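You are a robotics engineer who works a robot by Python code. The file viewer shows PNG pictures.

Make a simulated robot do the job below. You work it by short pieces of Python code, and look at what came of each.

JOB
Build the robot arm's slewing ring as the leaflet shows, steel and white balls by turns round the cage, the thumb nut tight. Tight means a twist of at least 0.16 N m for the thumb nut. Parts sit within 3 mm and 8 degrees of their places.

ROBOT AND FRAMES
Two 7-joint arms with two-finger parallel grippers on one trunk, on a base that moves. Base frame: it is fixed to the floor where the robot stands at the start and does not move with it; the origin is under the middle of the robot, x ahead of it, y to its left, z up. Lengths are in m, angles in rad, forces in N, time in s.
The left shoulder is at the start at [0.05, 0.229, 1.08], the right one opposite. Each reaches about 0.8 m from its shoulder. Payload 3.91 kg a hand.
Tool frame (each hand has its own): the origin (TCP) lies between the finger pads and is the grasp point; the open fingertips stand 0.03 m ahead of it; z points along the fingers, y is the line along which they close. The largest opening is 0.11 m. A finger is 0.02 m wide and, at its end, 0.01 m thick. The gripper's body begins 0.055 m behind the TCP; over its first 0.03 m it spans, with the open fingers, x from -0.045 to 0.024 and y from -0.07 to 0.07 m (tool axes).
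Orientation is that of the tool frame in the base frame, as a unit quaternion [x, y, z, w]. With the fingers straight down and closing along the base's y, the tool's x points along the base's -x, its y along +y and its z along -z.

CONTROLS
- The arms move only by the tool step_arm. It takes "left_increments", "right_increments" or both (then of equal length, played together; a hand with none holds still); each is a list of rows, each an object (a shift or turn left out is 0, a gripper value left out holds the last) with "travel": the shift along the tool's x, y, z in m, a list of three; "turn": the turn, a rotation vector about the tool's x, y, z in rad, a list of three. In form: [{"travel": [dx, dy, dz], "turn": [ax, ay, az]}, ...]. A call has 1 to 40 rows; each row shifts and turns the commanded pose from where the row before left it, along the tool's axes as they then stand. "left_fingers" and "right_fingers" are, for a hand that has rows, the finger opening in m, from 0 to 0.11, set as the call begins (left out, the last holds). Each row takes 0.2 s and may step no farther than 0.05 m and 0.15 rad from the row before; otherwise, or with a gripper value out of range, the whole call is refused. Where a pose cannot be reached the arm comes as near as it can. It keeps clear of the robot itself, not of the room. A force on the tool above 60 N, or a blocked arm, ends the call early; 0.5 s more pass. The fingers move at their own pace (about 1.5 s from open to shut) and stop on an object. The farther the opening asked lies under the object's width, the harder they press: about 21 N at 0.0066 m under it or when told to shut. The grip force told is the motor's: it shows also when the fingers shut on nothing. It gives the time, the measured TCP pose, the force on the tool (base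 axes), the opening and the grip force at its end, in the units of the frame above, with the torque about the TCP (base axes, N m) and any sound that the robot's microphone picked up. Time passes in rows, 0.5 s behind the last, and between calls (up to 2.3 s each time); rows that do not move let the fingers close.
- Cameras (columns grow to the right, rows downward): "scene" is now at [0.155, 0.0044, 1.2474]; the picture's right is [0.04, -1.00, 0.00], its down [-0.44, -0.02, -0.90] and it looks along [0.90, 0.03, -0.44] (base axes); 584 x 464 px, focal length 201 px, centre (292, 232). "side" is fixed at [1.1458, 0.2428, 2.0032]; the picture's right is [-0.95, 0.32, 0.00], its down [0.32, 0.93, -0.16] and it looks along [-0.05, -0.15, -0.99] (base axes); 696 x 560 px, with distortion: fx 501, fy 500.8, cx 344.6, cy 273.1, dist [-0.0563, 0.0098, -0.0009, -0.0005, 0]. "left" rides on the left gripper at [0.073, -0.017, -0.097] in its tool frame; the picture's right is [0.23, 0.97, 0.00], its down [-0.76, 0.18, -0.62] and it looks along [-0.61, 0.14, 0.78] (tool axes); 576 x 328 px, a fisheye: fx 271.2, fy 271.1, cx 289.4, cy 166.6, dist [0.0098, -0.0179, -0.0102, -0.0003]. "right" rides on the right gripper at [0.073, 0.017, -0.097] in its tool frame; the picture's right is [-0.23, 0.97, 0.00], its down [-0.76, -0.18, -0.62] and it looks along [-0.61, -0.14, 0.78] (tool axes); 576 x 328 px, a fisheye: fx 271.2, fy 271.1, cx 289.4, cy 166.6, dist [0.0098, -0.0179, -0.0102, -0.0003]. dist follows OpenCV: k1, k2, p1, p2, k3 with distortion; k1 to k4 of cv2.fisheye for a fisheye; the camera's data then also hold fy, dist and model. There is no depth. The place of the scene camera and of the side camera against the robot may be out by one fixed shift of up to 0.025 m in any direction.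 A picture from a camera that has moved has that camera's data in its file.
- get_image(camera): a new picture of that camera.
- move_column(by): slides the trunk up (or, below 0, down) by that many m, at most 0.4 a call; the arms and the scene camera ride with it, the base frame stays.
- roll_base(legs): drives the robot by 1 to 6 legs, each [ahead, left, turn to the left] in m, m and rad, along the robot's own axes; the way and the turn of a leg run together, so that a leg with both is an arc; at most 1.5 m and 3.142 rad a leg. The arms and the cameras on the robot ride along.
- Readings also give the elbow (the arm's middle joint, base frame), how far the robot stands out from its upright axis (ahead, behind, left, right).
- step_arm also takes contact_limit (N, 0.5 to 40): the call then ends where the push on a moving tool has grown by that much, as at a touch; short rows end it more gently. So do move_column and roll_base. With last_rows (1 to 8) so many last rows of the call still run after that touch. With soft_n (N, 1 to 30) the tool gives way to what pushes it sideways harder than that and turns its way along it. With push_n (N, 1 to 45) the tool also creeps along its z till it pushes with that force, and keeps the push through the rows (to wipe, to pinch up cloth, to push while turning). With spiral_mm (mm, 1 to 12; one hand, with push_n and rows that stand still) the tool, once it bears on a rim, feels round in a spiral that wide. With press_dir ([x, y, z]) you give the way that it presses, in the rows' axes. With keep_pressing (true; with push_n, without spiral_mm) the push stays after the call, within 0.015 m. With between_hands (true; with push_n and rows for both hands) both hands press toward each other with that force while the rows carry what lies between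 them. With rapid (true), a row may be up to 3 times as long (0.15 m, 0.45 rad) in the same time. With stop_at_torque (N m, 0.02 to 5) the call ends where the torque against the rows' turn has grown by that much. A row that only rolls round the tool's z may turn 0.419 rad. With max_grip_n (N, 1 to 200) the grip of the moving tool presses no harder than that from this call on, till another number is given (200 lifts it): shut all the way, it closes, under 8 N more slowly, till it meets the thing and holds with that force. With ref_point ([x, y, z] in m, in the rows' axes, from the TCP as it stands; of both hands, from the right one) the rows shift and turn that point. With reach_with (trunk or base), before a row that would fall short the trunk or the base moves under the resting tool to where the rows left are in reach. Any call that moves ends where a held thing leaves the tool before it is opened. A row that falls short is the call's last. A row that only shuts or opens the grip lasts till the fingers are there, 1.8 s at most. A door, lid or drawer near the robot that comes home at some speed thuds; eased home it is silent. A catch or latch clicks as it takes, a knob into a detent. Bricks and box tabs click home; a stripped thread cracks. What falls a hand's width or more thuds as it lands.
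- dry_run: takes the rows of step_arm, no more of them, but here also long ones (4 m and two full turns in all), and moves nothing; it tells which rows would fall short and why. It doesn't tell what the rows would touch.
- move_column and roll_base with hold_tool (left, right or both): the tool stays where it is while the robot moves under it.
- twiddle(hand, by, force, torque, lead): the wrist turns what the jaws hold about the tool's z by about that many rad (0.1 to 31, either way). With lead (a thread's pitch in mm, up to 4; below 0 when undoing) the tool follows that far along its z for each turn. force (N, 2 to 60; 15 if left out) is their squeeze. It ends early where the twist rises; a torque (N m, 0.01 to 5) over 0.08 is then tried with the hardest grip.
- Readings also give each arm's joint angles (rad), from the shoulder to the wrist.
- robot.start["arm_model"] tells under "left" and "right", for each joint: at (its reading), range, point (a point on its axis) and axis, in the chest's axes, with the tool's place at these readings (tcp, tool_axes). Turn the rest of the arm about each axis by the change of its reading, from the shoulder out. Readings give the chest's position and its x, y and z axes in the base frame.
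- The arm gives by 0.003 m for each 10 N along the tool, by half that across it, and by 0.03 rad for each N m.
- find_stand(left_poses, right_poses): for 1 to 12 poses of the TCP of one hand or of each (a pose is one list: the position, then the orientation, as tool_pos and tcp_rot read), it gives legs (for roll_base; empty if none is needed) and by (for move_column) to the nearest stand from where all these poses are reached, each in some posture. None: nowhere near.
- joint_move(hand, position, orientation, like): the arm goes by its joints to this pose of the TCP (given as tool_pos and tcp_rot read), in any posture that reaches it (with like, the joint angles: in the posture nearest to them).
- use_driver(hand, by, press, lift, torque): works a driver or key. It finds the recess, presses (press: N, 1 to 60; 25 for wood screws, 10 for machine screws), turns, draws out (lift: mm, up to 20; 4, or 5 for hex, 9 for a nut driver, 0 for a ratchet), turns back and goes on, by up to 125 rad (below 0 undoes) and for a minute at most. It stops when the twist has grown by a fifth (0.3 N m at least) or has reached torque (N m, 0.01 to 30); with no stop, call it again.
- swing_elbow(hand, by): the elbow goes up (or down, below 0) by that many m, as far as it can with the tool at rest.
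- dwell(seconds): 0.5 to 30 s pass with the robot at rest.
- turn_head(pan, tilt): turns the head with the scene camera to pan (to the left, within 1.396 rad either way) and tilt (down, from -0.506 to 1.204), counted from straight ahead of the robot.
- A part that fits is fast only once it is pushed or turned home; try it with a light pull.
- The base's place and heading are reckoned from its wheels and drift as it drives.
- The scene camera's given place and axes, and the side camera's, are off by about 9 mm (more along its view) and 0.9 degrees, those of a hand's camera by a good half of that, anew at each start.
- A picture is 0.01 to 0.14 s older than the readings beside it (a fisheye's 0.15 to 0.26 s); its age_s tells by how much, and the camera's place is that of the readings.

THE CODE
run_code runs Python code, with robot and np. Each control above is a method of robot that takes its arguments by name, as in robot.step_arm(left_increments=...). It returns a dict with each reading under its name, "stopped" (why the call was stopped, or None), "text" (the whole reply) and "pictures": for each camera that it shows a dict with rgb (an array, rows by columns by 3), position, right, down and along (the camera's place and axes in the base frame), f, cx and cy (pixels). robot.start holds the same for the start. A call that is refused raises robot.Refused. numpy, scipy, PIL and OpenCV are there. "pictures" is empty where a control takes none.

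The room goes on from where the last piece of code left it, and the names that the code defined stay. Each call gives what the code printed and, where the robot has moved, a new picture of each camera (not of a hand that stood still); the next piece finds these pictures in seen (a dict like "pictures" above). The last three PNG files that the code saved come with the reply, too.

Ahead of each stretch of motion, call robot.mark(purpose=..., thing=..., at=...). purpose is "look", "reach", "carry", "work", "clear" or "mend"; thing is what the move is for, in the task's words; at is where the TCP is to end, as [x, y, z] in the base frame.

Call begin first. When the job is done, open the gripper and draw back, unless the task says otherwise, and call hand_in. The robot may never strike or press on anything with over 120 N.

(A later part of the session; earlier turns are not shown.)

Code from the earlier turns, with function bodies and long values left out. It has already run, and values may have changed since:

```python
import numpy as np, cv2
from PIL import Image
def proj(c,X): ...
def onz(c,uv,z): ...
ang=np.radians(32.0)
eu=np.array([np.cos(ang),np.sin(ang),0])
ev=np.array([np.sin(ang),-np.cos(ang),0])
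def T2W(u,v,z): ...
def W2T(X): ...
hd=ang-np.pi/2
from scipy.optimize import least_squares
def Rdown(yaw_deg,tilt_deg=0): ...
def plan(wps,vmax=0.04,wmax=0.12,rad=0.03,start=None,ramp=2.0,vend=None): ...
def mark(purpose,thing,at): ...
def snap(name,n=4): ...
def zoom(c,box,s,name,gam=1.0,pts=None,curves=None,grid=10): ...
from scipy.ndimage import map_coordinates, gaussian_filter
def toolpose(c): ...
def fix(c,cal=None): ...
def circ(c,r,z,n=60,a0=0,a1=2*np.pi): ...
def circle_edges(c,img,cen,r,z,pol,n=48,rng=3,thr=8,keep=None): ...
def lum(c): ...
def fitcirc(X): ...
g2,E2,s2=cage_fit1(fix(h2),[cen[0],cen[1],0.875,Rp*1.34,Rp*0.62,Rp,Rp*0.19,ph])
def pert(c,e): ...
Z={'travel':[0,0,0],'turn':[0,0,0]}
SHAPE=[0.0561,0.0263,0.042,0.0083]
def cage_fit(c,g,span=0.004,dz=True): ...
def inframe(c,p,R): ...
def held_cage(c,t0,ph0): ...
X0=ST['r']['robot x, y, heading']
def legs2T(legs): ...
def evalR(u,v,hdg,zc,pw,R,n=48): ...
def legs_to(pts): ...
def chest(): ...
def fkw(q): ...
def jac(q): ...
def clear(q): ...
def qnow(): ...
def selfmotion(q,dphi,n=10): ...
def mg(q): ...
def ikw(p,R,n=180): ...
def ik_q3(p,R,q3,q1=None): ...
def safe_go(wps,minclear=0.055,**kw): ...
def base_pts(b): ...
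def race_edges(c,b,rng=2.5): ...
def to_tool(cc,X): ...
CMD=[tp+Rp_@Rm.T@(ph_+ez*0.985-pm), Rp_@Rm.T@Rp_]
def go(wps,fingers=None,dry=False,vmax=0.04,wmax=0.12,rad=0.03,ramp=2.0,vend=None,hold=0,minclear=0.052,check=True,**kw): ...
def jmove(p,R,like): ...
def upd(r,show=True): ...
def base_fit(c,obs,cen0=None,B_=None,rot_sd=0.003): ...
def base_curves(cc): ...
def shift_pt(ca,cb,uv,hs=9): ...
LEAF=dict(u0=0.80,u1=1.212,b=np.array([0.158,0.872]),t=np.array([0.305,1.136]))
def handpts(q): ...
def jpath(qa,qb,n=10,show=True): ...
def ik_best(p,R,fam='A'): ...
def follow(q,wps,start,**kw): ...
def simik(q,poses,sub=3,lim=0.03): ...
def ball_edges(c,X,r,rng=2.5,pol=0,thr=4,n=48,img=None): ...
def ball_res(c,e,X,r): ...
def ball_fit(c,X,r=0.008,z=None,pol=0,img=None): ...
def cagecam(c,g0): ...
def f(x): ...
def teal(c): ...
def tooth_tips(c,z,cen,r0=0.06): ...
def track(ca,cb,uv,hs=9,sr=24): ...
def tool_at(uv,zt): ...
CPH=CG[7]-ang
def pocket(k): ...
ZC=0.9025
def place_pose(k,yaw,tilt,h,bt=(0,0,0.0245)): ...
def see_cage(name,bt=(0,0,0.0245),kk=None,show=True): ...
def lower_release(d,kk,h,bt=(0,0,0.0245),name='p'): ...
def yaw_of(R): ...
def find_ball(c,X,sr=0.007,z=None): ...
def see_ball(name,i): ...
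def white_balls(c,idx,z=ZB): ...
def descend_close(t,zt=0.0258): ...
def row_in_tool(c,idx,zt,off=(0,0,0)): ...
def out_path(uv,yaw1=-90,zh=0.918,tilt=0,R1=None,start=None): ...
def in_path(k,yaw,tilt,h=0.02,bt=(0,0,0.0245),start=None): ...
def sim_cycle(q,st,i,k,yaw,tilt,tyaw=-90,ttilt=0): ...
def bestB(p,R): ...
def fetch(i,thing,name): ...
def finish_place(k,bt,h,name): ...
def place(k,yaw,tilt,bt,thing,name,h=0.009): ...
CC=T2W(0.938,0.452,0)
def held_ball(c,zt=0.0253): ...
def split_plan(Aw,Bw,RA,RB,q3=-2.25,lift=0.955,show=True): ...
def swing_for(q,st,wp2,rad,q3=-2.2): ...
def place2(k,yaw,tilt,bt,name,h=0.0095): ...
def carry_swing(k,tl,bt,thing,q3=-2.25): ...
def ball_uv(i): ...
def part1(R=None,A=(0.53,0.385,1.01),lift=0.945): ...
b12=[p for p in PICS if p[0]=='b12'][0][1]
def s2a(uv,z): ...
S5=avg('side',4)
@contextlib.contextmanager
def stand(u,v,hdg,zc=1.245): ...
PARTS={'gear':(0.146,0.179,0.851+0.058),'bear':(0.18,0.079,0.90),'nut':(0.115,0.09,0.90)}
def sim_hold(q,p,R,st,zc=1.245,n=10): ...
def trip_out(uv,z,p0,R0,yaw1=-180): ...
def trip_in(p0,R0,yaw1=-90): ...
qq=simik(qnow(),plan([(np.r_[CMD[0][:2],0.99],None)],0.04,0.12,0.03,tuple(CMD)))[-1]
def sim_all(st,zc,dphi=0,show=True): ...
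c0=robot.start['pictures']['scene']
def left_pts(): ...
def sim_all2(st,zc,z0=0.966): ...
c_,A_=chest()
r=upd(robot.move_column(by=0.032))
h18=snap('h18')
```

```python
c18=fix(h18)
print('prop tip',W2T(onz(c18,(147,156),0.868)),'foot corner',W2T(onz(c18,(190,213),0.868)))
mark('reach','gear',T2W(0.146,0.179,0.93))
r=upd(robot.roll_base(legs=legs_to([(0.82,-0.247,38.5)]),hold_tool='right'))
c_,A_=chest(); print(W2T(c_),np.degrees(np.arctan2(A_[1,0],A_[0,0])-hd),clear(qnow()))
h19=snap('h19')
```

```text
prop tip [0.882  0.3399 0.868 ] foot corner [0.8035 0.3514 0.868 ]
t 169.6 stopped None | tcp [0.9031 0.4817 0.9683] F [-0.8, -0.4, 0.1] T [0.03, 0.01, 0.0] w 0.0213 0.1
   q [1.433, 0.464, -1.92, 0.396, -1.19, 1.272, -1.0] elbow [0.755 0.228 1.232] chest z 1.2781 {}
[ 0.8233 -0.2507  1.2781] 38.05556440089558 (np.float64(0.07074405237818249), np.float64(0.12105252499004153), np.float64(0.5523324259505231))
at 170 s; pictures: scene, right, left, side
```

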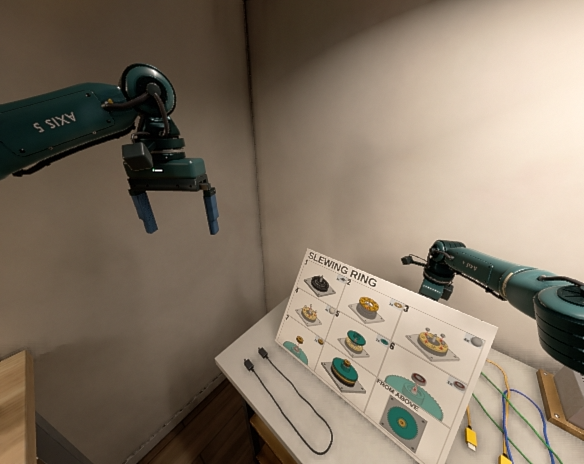

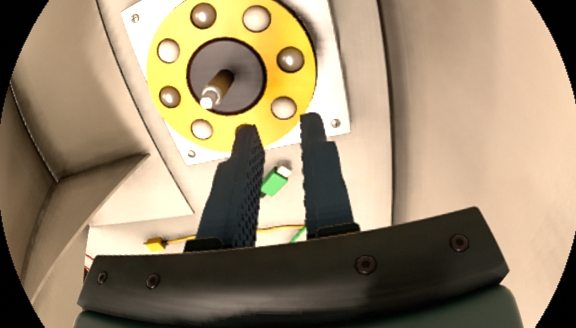

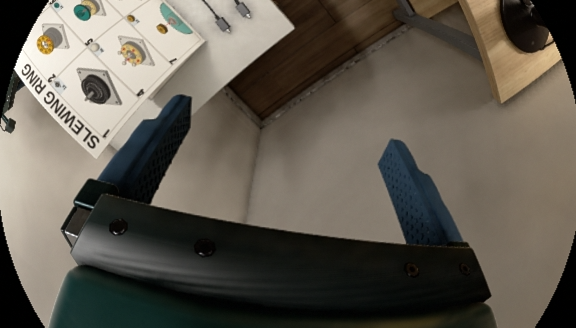

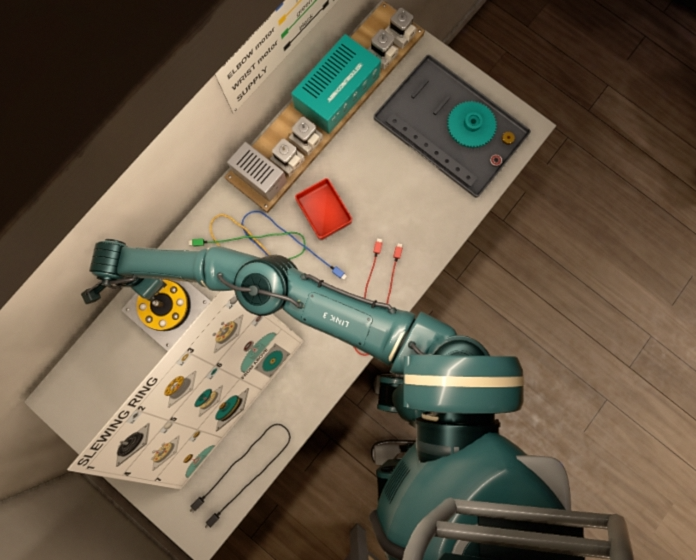

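```python
c19=fix(h19)
a=zoom(h18,(170,30,290,130),7,None,1.2); b=zoom(h19,(170,30,290,130),7,None,1.2)
Image.fromarray(np.hstack([a,b])).save('z.png')
print(W2T(toolpose(h18)[0]),W2T(toolpose(h19)[0]),W2T(fkw(qnow())[0]),yaw_of(toolpose(h18)[1]),yaw_of(toolpose(h19)[1]))
```

```text
[0.9089 0.4834 0.9684] [0.9036 0.4818 0.9679] [0.903  0.4822 0.9688] -90.00728570655266 -90.44124579204288
at 170 s; pictures: z.png
```

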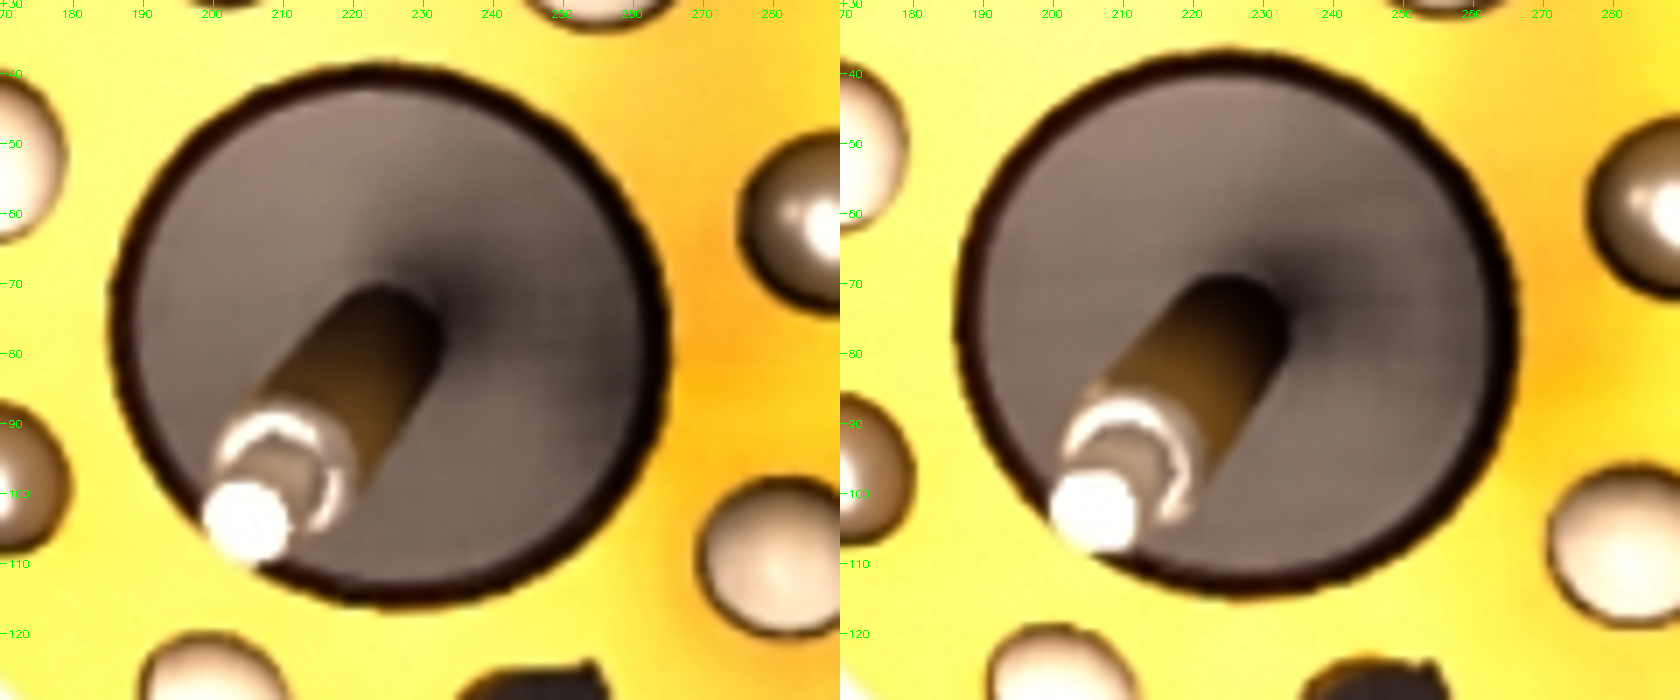

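```python
for c,top in ((c18,(204.6,104.2)),(c19,(205.7,102.5))):
    g,E,s_=cage_fit(c,np.r_[CC[:2]+(0 if c is c18 else -0.005*eu[:2]),ZC,SHAPE,ang+CPH],span=0.006)
    print('cage',W2T(g[:3]),round(s_,2))
    e=circle_edges(c,lum(c) if callable(lum) else None,g[:2],0.0235,g[2],-1,rng=3,thr=5)
    cen,rr=fitcirc(onz(c,e,g[2])); print(' spigot',W2T(np.r_[cen,g[2]]),rr,len(e))
    for z in (0.941,0.943,0.945): print(' top',W2T(onz(c,top,z)))
print(SHAPE)
```

```text
cage [0.9383 0.4515 0.9021] 0.29
 spigot [0.9385 0.4515 0.9021] 0.023688131081893028 47
 top [0.9376 0.4503 0.941 ]
 top [0.9382 0.4511 0.943 ]
 top [0.9389 0.452  0.945 ]
cage [0.9339 0.4513 0.9018] 0.28
 spigot [0.9341 0.4512 0.9018] 0.02371259617387051 47
 top [0.9334 0.4501 0.941 ]
 top [0.934 0.451 0.943]
 top [0.9346 0.4518 0.945 ]
[0.0561, 0.0263, 0.042, 0.0083]
at 170 s; pictures: none, as the robot has not moved
```

```python
POST=T2W(0.934,0.4512,0.943); LEAF['u0']=0.7955
CMD[:]=[0.5*(toolpose(h19)[0]+fkw(qnow())[0]),toolpose(h19)[1]]
G0=(0.143,0.178)
wp=[(T2W(0.78,0.44,1.0),Rdown(-103)),(T2W(0.50,0.35,1.01),Rdown(-135)),(T2W(G0[0]+0.004,G0[1]+0.004,0.985),Rdown(-180)),(T2W(*G0,0.945),None)]
mark('reach','gear',wp[-1][0])
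r=go(wp,fingers=0.062,vmax=0.045,wmax=0.14,rad=[0.1,0.12,0.04],max_grip_n=30)
g1=snap('g1',5); Image.fromarray(g1['rgb']).resize((1728,984),Image.BICUBIC).save('a.png')
```

```text
pred q [ 2.07  2.08 -2.05  0.46 -1.65  1.34 -0.89] clear [0.08  0.068] vmax 0.548 margin 0.34 rows 21
t 174.2 stopped None | tcp [0.1441 0.1761 0.9449] F [-0.5, 0.2, 0.6] T [0.01, -0.03, -0.01] w 0.0616 0.0
   q [2.028, 2.087, -2.08, 0.478, -1.58, 1.33, -0.883] elbow [0.384 0.007 1.206] chest z 1.277 {}
   err mm [-1.9  3.9 -0.2] rot [ 0.0049 -0.0013 -0.0009]
at 174 s; pictures: scene, right, side, a.png
```

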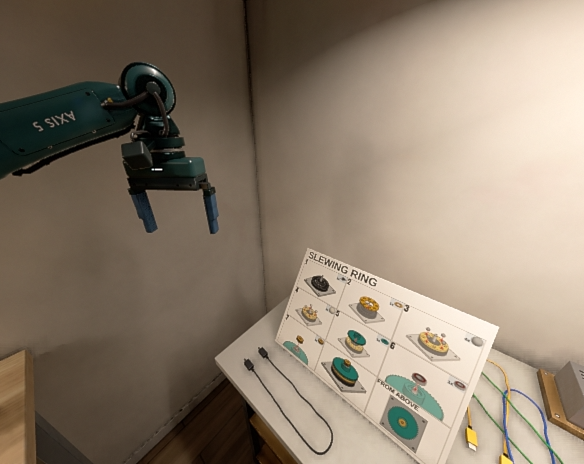

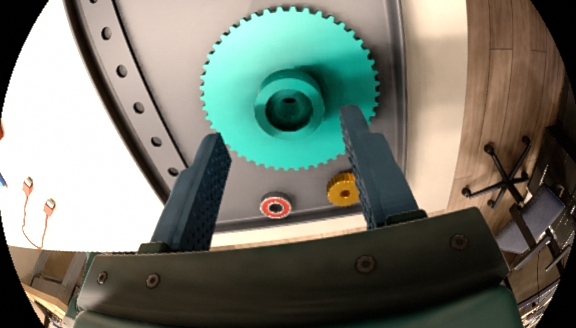

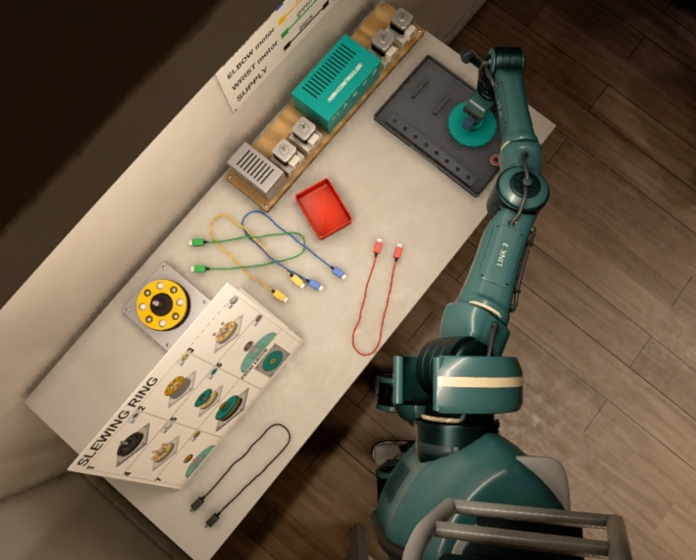

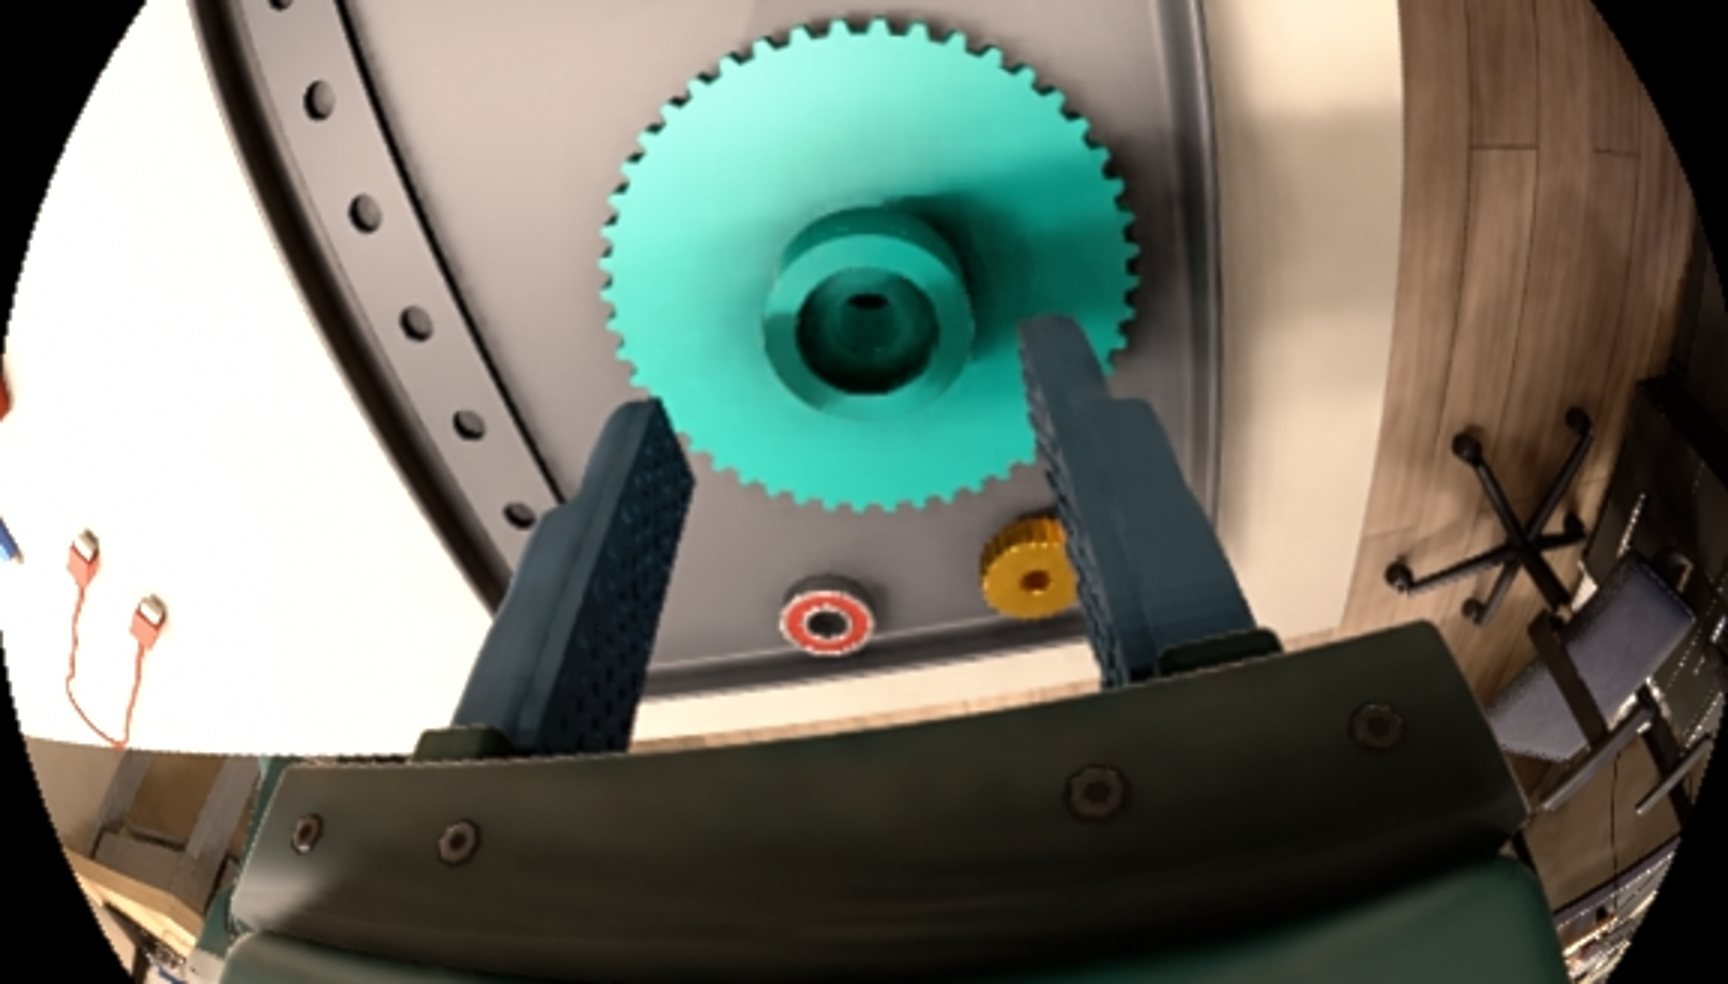

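```python
cg=fix(g1)
a=zoom(g1,(240,55,340,150),10,'z.png',0.7)
b=zoom(g1,(245,160,375,230),8,'a.png',0.8)
c=zoom(g1,(190,0,390,180),6,'b.png',0.8,grid=20)
```

```text
at 174 s; pictures: z.png, a.png, b.png
```

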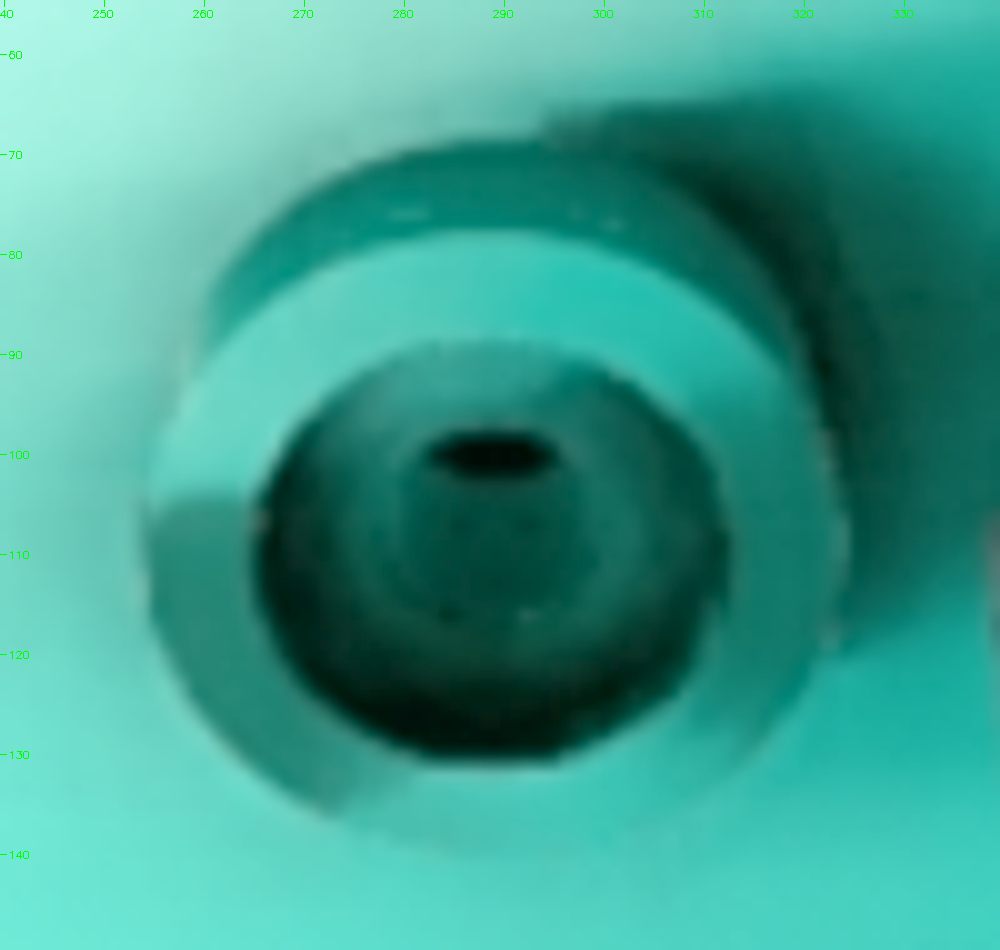

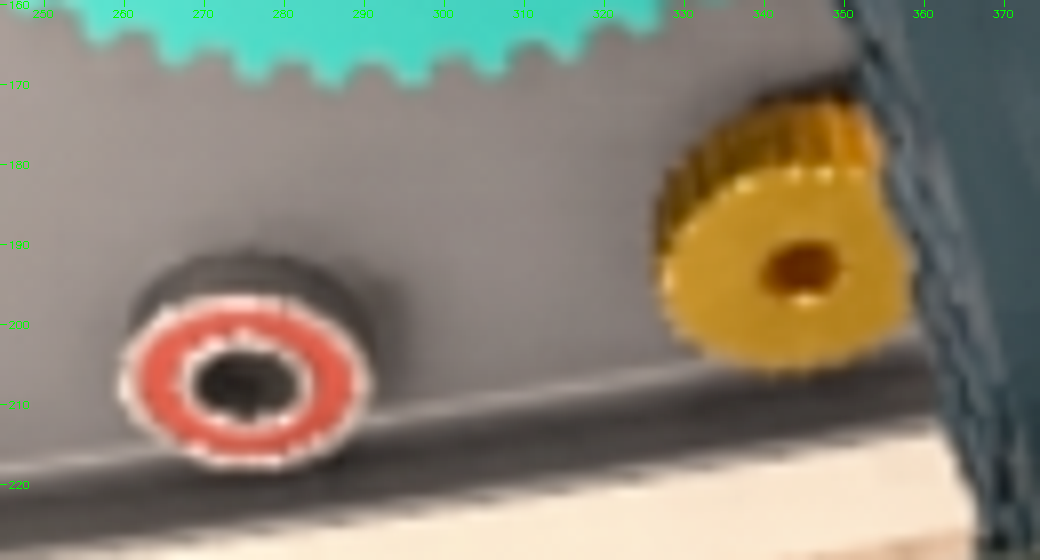

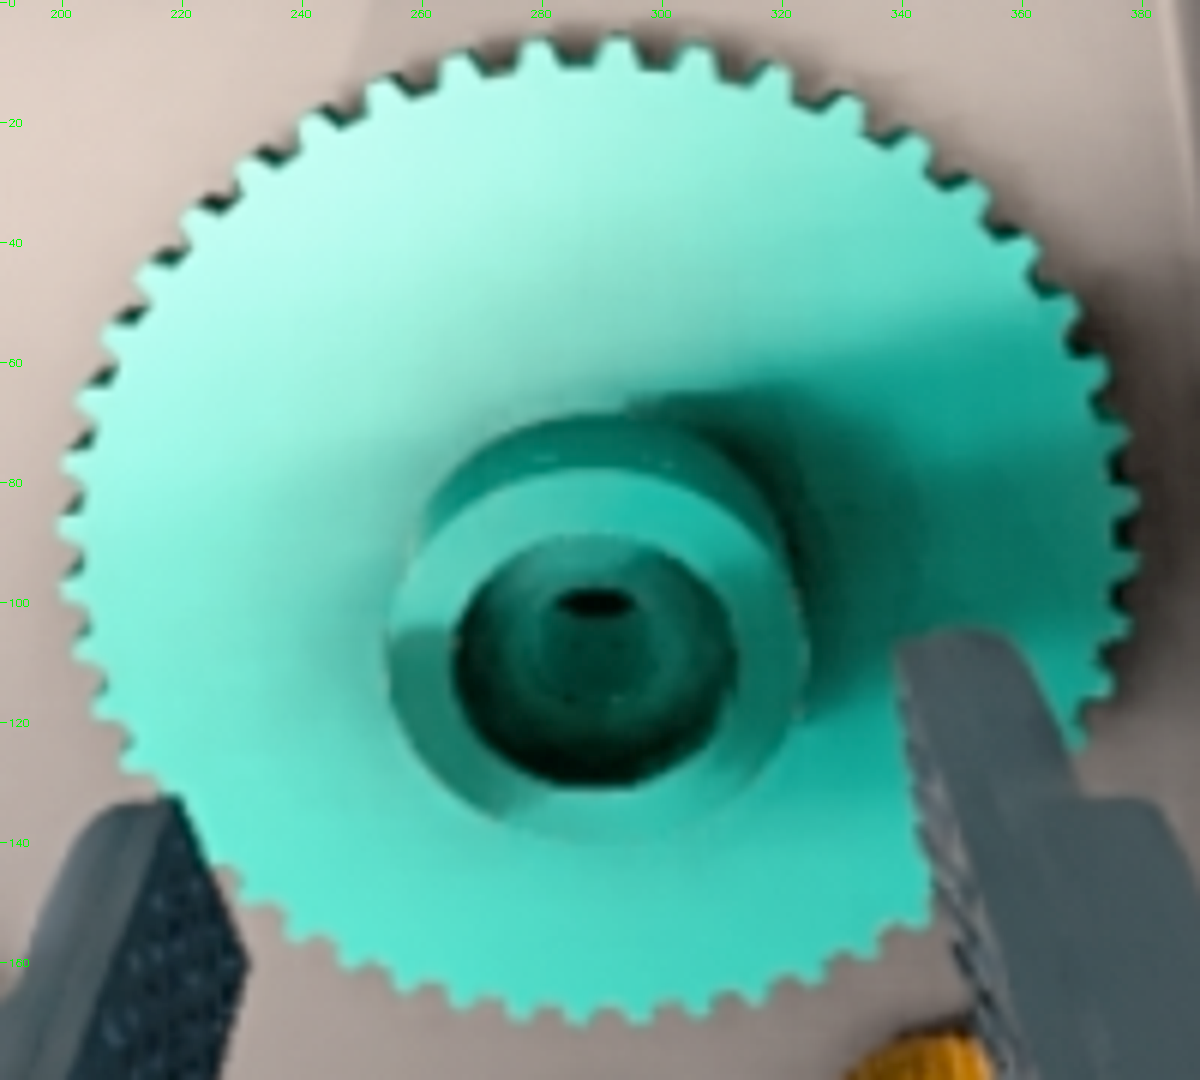

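```python
tips=np.array([(292.9,5.6),(279.6,6.2),(305.4,6.8),(199.3,87.1),(379.4,82.4),(379.3,93.8),(286.3,170.6),(296.3,170.2),(210.4,127.9),(370,124.3),(343.8,153.6),(239.6,156.4),(220.4,35),(354,31.3)])
hubt=np.array([(288,77.7),(254.5,108),(324.3,110),(272.5,136),(262,88),(316,89.3),(289,140.3),(275,80),(302,80)])
pock=np.array([(288,88.7),(265,110),(312.5,109),(289,131.3),(272,94.7),(305,94.5),(271.5,125),(306,125)])
hubb=np.array([(289,68.7),(270,74.3),(262,83.2),(279,70.2)])
def cf(c,pts,z):
    X=onz(c,pts,z); cen,rr=fitcirc(X); return W2T(np.r_[cen,z]).round(4),round(rr,4),round(np.std(np.linalg.norm(X[:,:2]-cen,axis=1))*1000,2)
for z in (0.873,0.875,0.877,0.879): print('tips',cf(cg,tips,z))
for z in (0.889,0.891,0.893,0.895,0.897): print('hub',cf(cg,hubt,z),cf(cg,pock,z))
print(W2T(toolpose(g1)[0]),W2T(fkw(qnow())[0]),W2T(CMD[0]))
holes=np.array([(319,100),(365,213),(416,322),(468,424),(519,515)])/3.-1/3
for z in (0.869,0.871,0.873,0.875): X=W2T(onz(cg,holes,z)); print(z,X[:,:2].round(4).tolist(),np.linalg.norm(np.diff(X,axis=0),axis=1).round(4))
holes12=np.array([(671,187),(775,153),(873,124),(957,103),(1025,88),(1077,78)])/2.-0.25
for z in (0.869,0.871,0.873,0.875): X=W2T(onz(fix(b12),holes12,z)); print(z,X[:,:2].round(4).tolist(),np.linalg.norm(np.diff(X,axis=0),axis=1).round(4))
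```

```text
tips (array([0.1393, 0.1744, 0.873 ]), np.float64(0.0605), np.float64(0.19))
tips (array([0.1391, 0.1753, 0.875 ]), np.float64(0.0598), np.float64(0.19))
tips (array([0.1389, 0.1762, 0.877 ]), np.float64(0.059), np.float64(0.19))
tips (array([0.1386, 0.1771, 0.879 ]), np.float64(0.0583), np.float64(0.18))
hub (array([0.1394, 0.1737, 0.889 ]), np.float64(0.0213), np.float64(0.21)) (array([0.1397, 0.1735, 0.889 ]), np.float64(0.0145), np.float64(0.08))
hub (array([0.1392, 0.1747, 0.891 ]), np.float64(0.021), np.float64(0.21)) (array([0.1394, 0.1745, 0.891 ]), np.float64(0.0143), np.float64(0.08))
hub (array([0.139 , 0.1757, 0.893 ]), np.float64(0.0207), np.float64(0.2)) (array([0.1392, 0.1755, 0.893 ]), np.float64(0.0142), np.float64(0.08))
hub (array([0.1387, 0.1766, 0.895 ]), np.float64(0.0205), np.float64(0.2)) (array([0.139 , 0.1765, 0.895 ]), np.float64(0.014), np.float64(0.08))
hub (array([0.1385, 0.1776, 0.897 ]), np.float64(0.0202), np.float64(0.2)) (array([0.1387, 0.1775, 0.897 ]), np.float64(0.0138), np.float64(0.07))
[0.1435 0.1737 0.9448] [0.1438 0.1761 0.9451] [0.143 0.178 0.945]
0.869 [[0.2503, 0.2601], [0.2505, 0.2285], [0.2507, 0.1971], [0.2511, 0.1652], [0.2515, 0.133]] [0.0316 0.0315 0.0319 0.0321]
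0.871 [[0.2488, 0.2599], [0.249, 0.2287], [0.2491, 0.1976], [0.2496, 0.1661], [0.2499, 0.1344]] [0.0312 0.0311 0.0315 0.0317]
0.873 [[0.2473, 0.2597], [0.2474, 0.2289], [0.2476, 0.1982], [0.248, 0.1671], [0.2484, 0.1357]] [0.0308 0.0307 0.0311 0.0314]
0.875 [[0.2457, 0.2596], [0.2459, 0.2291], [0.2461, 0.1988], [0.2465, 0.1681], [0.2468, 0.1371]] [0.0304 0.0303 0.0308 0.031 ]
0.869 [[0.2551, 0.1371], [0.2552, 0.1692], [0.2554, 0.2016], [0.2552, 0.2338], [0.2553, 0.266], [0.2556, 0.2979]] [0.0321 0.0324 0.0322 0.0322 0.0319]
0.871 [[0.2562, 0.1371], [0.2563, 0.1688], [0.2565, 0.2007], [0.2563, 0.2324], [0.2564, 0.2641], [0.2567, 0.2956]] [0.0316 0.032  0.0317 0.0317 0.0315]
0.873 [[0.2573, 0.1371], [0.2574, 0.1683], [0.2576, 0.1998], [0.2574, 0.2311], [0.2574, 0.2623], [0.2578, 0.2933]] [0.0312 0.0315 0.0312 0.0312 0.031 ]
0.875 [[0.2584, 0.1372], [0.2585, 0.1679], [0.2586, 0.1989], [0.2585, 0.2297], [0.2585, 0.2605], [0.2589, 0.291]] [0.0307 0.031  0.0308 0.0308 0.0305]
at 174 s; pictures: none, as the robot has not moved
```

```python
tgt=T2W(0.139,0.1778,0.909)
mark('reach','gear',tgt)
r=go([(T2W(0.139,0.1778,0.93),None),(tgt,None)],vmax=0.015,rad=0.008,ramp=1.5,hold=1)
g2=snap('g2',5); cg2=fix(g2)
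X0=np.r_[fitcirc(onz(cg,pock,0.893))[0],0.893]
zoom(g2,(150,0,450,260),4,'a.png',0.7,curves=[proj(cg2,circ(X0+[0,0,0],0.0142,0.893)),proj(cg2,circ(X0,0.0207,0.893)),proj(cg2,circ(X0,0.0596,0.8755))],grid=20)
```

```text
pred q [ 2.4   1.95 -2.54  0.06 -1.42  1.27 -1.1 ] clear [0.402 0.583] vmax 0.273 margin 0.03 rows 5
Traceback (most recent call last):
  File "code106", line 3, in <module>
    r=go([(T2W(0.139,0.1778,0.93),None),(tgt,None)],vmax=0.015,rad=0.008,ramp=1.5,hold=1)
  File "code40", line 10, in go
    assert 'every row is in reach' in d['text'],d['text']
           ^^^^^^^^^^^^^^^^^^^^^^^^^^^^^^^^^^^^
AssertionError: right hand would fall short: row 3 (row 3: the arm is stretched; short by 0.005 m and 0.0 rad; the last pose is in reach with the trunk moved by -0.05 m; with reach_with the robot looks for a place from which the rows are in reach)
at 174 s; pictures: scene, side
```

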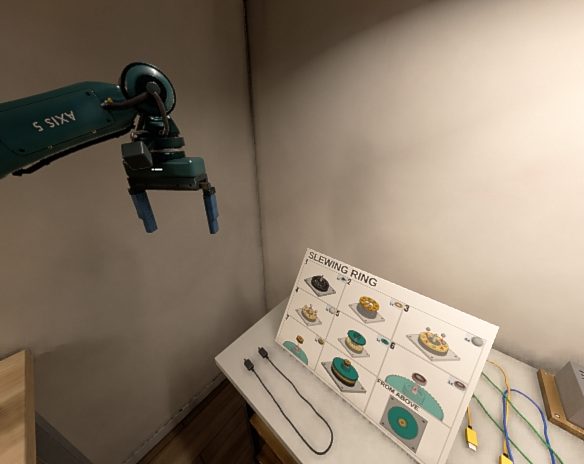

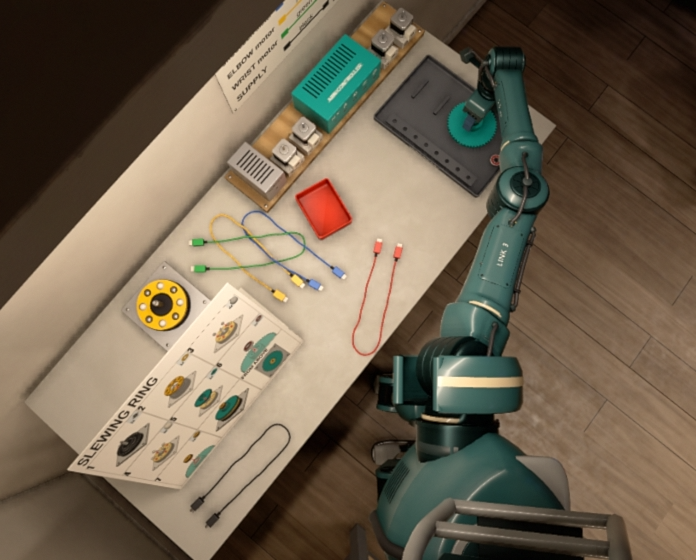

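```python
r=upd(robot.move_column(by=-0.026))
CMD[0]=CMD[0]+[0,0,-0.026]
g2=snap('g2',5); cg2=fix(g2)
X0=np.r_[fitcirc(onz(cg,pock,0.893))[0],0.893]
print(W2T(toolpose(g2)[0]),W2T(fkw(qnow())[0]))
zoom(g2,(150,0,450,260),4,'a.png',0.7,curves=[proj(cg2,circ(X0+[0,0,0],0.0142,0.893)),proj(cg2,circ(X0,0.0207,0.893)),proj(cg2,circ(X0,0.0596,0.8755))],grid=20)
```

```text
t 175.1 stopped None | tcp [0.1446 0.1757 0.9198] F [0.5, 0.7, -0.3] T [-0.02, 0.0, 0.02] w 0.0616 0.2
   q [2.058, 2.091, -2.056, 0.473, -1.632, 1.339, -0.887] elbow [0.38  0.009 1.182] chest z 1.253 {}
[0.1449 0.1768 0.9191] [0.1436 0.1773 0.9193]
at 175 s; pictures: scene, right, left, side, a.png
```

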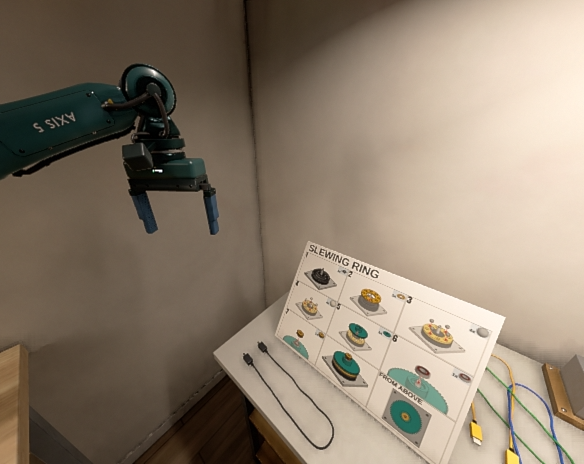

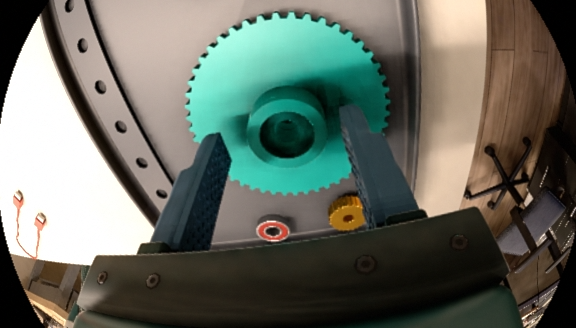

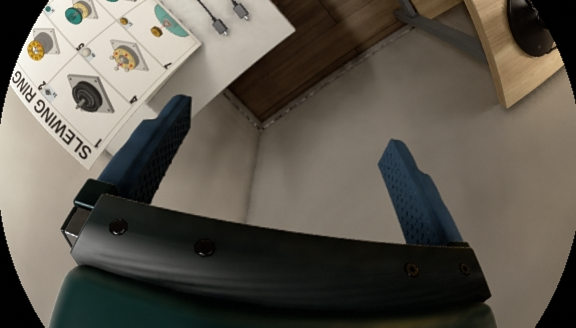

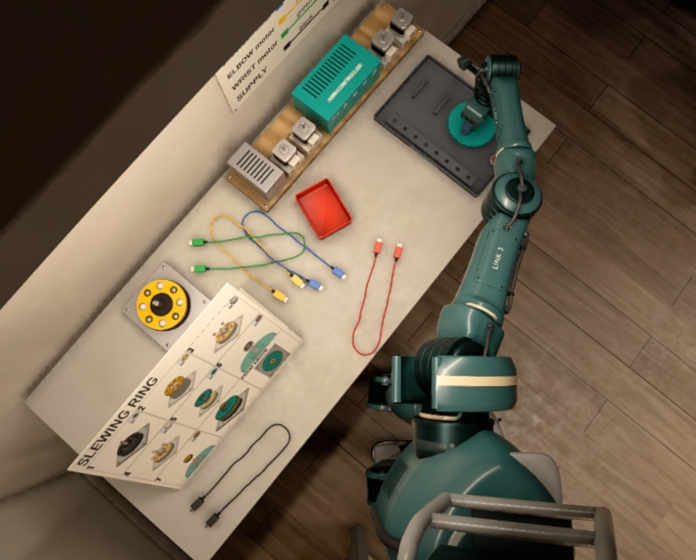

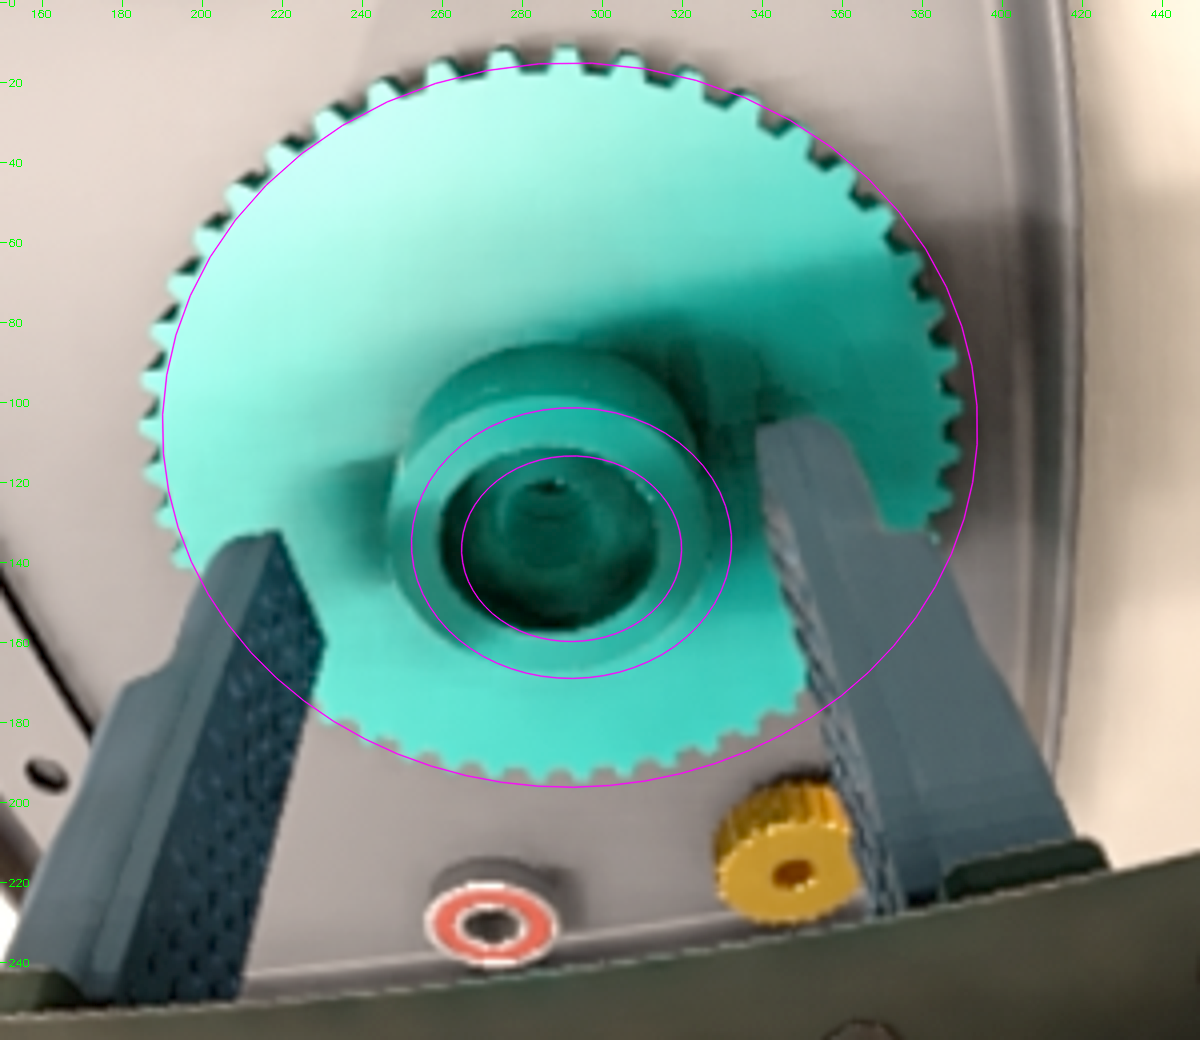

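```python
def tooth_tips(c,cen,z,r0=0.0596):
    # radial profile of teal mask; return pixel positions of the outermost teal edge at tooth centres
    rgb=c['rgb'].astype(float); T=rgb[...,1]-rgb[...,0]
    a=np.linspace(0,2*np.pi,1440,endpoint=False); rr=np.linspace(r0-0.008,r0+0.006,141)
    X=np.stack([cen[0]+np.outer(np.cos(a),rr),cen[1]+np.outer(np.sin(a),rr),np.full((len(a),len(rr)),z)],-1)
    uv=proj(c,X); G=map_coordinates(rgb[...,1],[uv[...,1],uv[...,0]],order=1); TT=map_coordinates(T,[uv[...,1],uv[...,0]],order=1)
    ref=TT[:,5:20].mean(1); m=(TT>0.5*ref[:,None])&(G>0.7*G[:,5:20].mean(1)[:,None])
    k=np.argmin(m[:,10:],1)+10; R_=rr[k]; ok=(ref>35)&(k>20)
    out=[]
    for i in range(len(a)):
        w=np.arange(i-12,i+13)%len(a)
        if ok[w].all() and R_[i]==R_[w].max() and R_[i]-R_[w].min()>0.001 and (not out or i-out[-1][0]>12): out.append((i,uv[i,k[i]]))
    return np.array([o[1] for o in out])
def rfit(X):
    cen,rr=fitcirc(X); s=least_squares(lambda x:(np.linalg.norm(X[:,:2]-x[:2],axis=1)-x[2])*1000,np.r_[cen,rr],loss='cauchy',f_scale=0.3); return s.x[:2],s.x[2]
t1=tooth_tips(cg,X0,0.8755); t2=tooth_tips(cg2,X0+0.002*eu+0.002*ev,0.8755); print(len(t1),len(t2))
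for z in (0.871,0.873,0.875,0.877,0.879):
    o=[]
    for c,t in ((cg,t1),(cg2,t2)):
        cen,rr=rfit(onz(c,t,z)); p,R=toolpose(g1 if c is cg else g2); o.append((W2T(np.r_[cen,z]).round(4),round(rr,5),(R.T@(np.r_[cen,z]-p)*1000).round(1)))
    print(o)
pock2=np.array([(287,111),(259.3,133),(314.5,133),(287,157.3)])
for z in (0.891,0.893,0.895):
    e=circle_edges(cg2,g2['rgb'][...,1].astype(float),fitcirc(onz(cg2,pock2,z))[0],0.0142,z,1,rng=3,thr=4); cen,rr=rfit(onz(cg2,e,z)); p,R=toolpose(g2)
    print(W2T(np.r_[cen,z]),rr,(R.T@(np.r_[cen,z]-p)*1000).round(1),len(e))
print(toolpose(g2)[1].T@eu,toolpose(g2)[1].T@ev)
zoom(g2,(150,0,450,260),4,'a.png',0.7,pts=t2,grid=20);
```

```text
43 38
[(array([0.1395, 0.1738, 0.871 ]), np.float64(0.0609), array([ 0.3,  4.2, 73.8])), (array([0.1423, 0.1755, 0.871 ]), np.float64(0.06158), array([-1.1,  2.7, 48.1]))]
[(array([0.1393, 0.1747, 0.873 ]), np.float64(0.06016), array([ 1.2,  4.4, 71.8])), (array([0.1421, 0.1766, 0.873 ]), np.float64(0.0607), array([-0. ,  2.9, 46.1]))]
[(array([0.1391, 0.1755, 0.875 ]), np.float64(0.05943), array([ 2. ,  4.6, 69.8])), (array([0.1418, 0.1776, 0.875 ]), np.float64(0.05982), array([ 1. ,  3.2, 44.1]))]
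[(array([0.1389, 0.1764, 0.877 ]), np.float64(0.05869), array([ 2.9,  4.8, 67.8])), (array([0.1415, 0.1787, 0.877 ]), np.float64(0.05894), array([ 2.1,  3.5, 42.1]))]
[(array([0.1387, 0.1773, 0.879 ]), np.float64(0.05796), array([ 3.8,  5. , 65.8])), (array([0.1413, 0.1797, 0.879 ]), np.float64(0.05806), array([ 3.1,  3.7, 40.1]))]
[0.1422 0.1762 0.891 ] 0.014451705195184263 [-0.4  2.8 28.1] 48
[0.1418 0.1774 0.893 ] 0.014208728544280945 [ 0.8  3.1 26.1] 48
[0.1415 0.1787 0.895 ] 0.013966014376785334 [ 2.   3.4 24.1] 48
[-0.0011 -1.      0.0021] [ 1.     -0.0011 -0.004 ]
at 175 s; pictures: a.png
```

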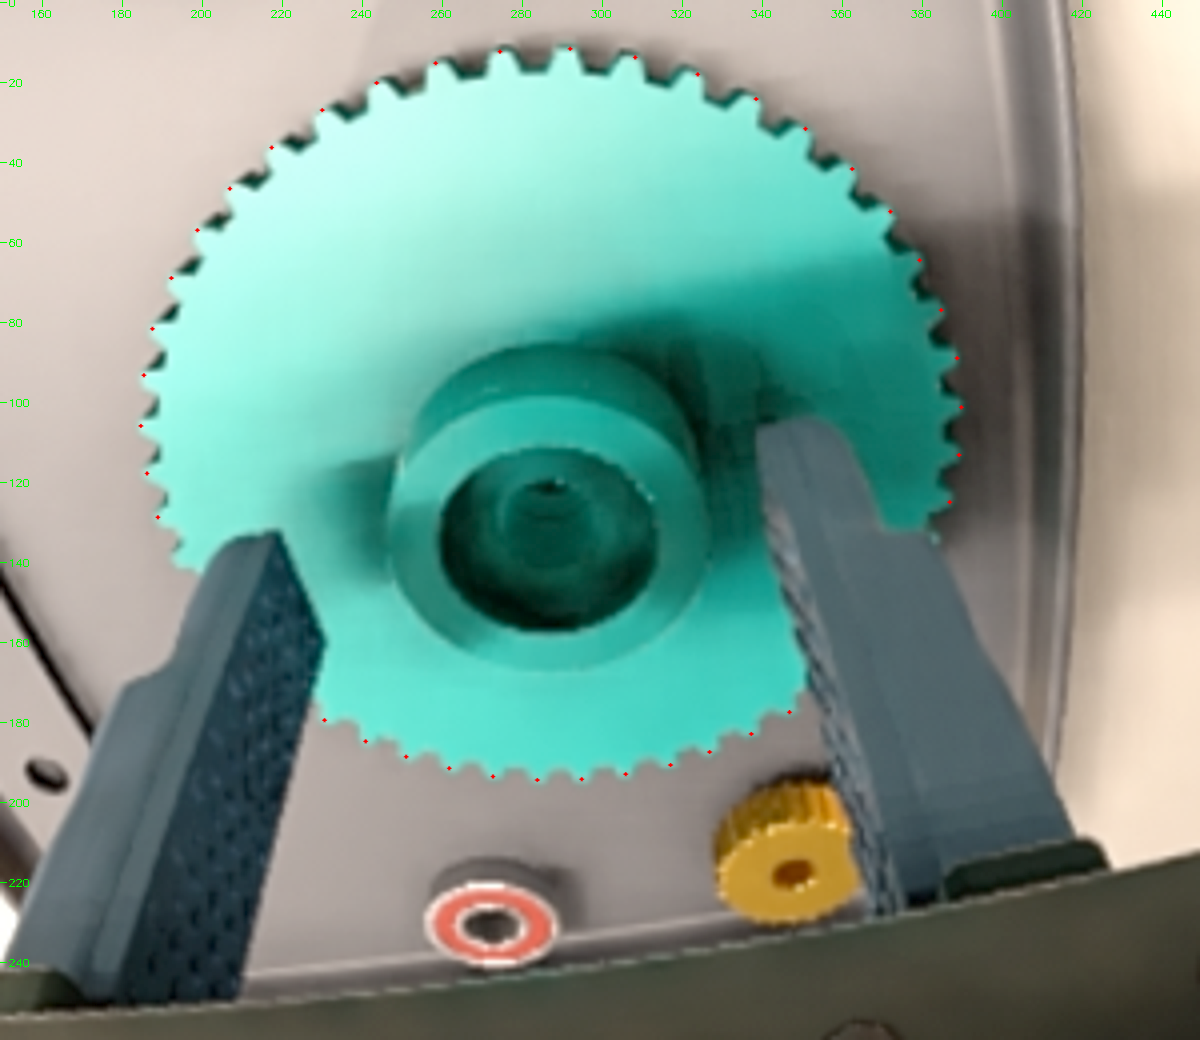

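```python
tgt=CMD[0]+CMD[1]@np.array([0.0008,0.003,0.009])
r=go([(tgt,None)],vmax=0.006,ramp=0,check=False)
r=upd(robot.step_arm(right_increments=[Z],right_fingers=0.0,max_grip_n=30))
g3=snap('g3',5); cg3=fix(g3); p,R=toolpose(g3)
t3=tooth_tips(cg3,p,0.8755); print(len(t3),W2T(p),W2T(fkw(qnow())[0]),W2T(CMD[0]))
for z in (0.873,0.875,0.877,0.879):
    cen,rr=rfit(onz(cg3,t3,z)); print(W2T(np.r_[cen,z]).round(4),round(rr,5),(R.T@(np.r_[cen,z]-p)*1000).round(1))
zoom(g3,(150,0,450,260),4,'a.png',0.7,pts=t3,grid=20);
```

```text
pred q [ 2.16  2.04 -2.12  0.33 -1.64  1.33 -0.96] clear [0.4   0.584] vmax 0.274 margin 0.3 rows 2
t 176.0 stopped None | tcp [0.1407 0.1779 0.9109] F [-0.8, -0.5, 0.2] T [-0.02, -0.05, -0.03] w 0.0616 0.0
   q [2.136, 2.056, -2.108, 0.372, -1.639, 1.328, -0.941] elbow [0.39  0.023 1.174] chest z 1.253 {}
   err mm [1.  3.4 1.9] rot [ 0.0048  0.0001 -0.002 ]
t 177.1 stopped None | tcp [0.1421 0.1772 0.9107] F [0.5, -0.2, 0.6] T [0.0, 0.01, -0.02] w 0.042 21.1
   q [2.124, 2.063, -2.105, 0.391, -1.637, 1.328, -0.929] elbow [0.388 0.018 1.174] chest z 1.253 {'right_mean force': [-0.15, -0.17, 0.11]}
39 [0.1424 0.1772 0.9125] [0.1419 0.1778 0.9113] [0.14   0.1788 0.91  ]
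[0.1428 0.1763 0.873 ] 0.06134 [-0.7 -0.3 39.5]
[0.1425 0.1775 0.875 ] 0.06041 [ 0.4 -0.  37.5]
[0.1422 0.1786 0.877 ] 0.05948 [ 1.5  0.3 35.5]
[0.1418 0.1797 0.879 ] 0.05854 [ 2.6  0.6 33.5]
at 177 s; pictures: scene, right, side, a.png
```

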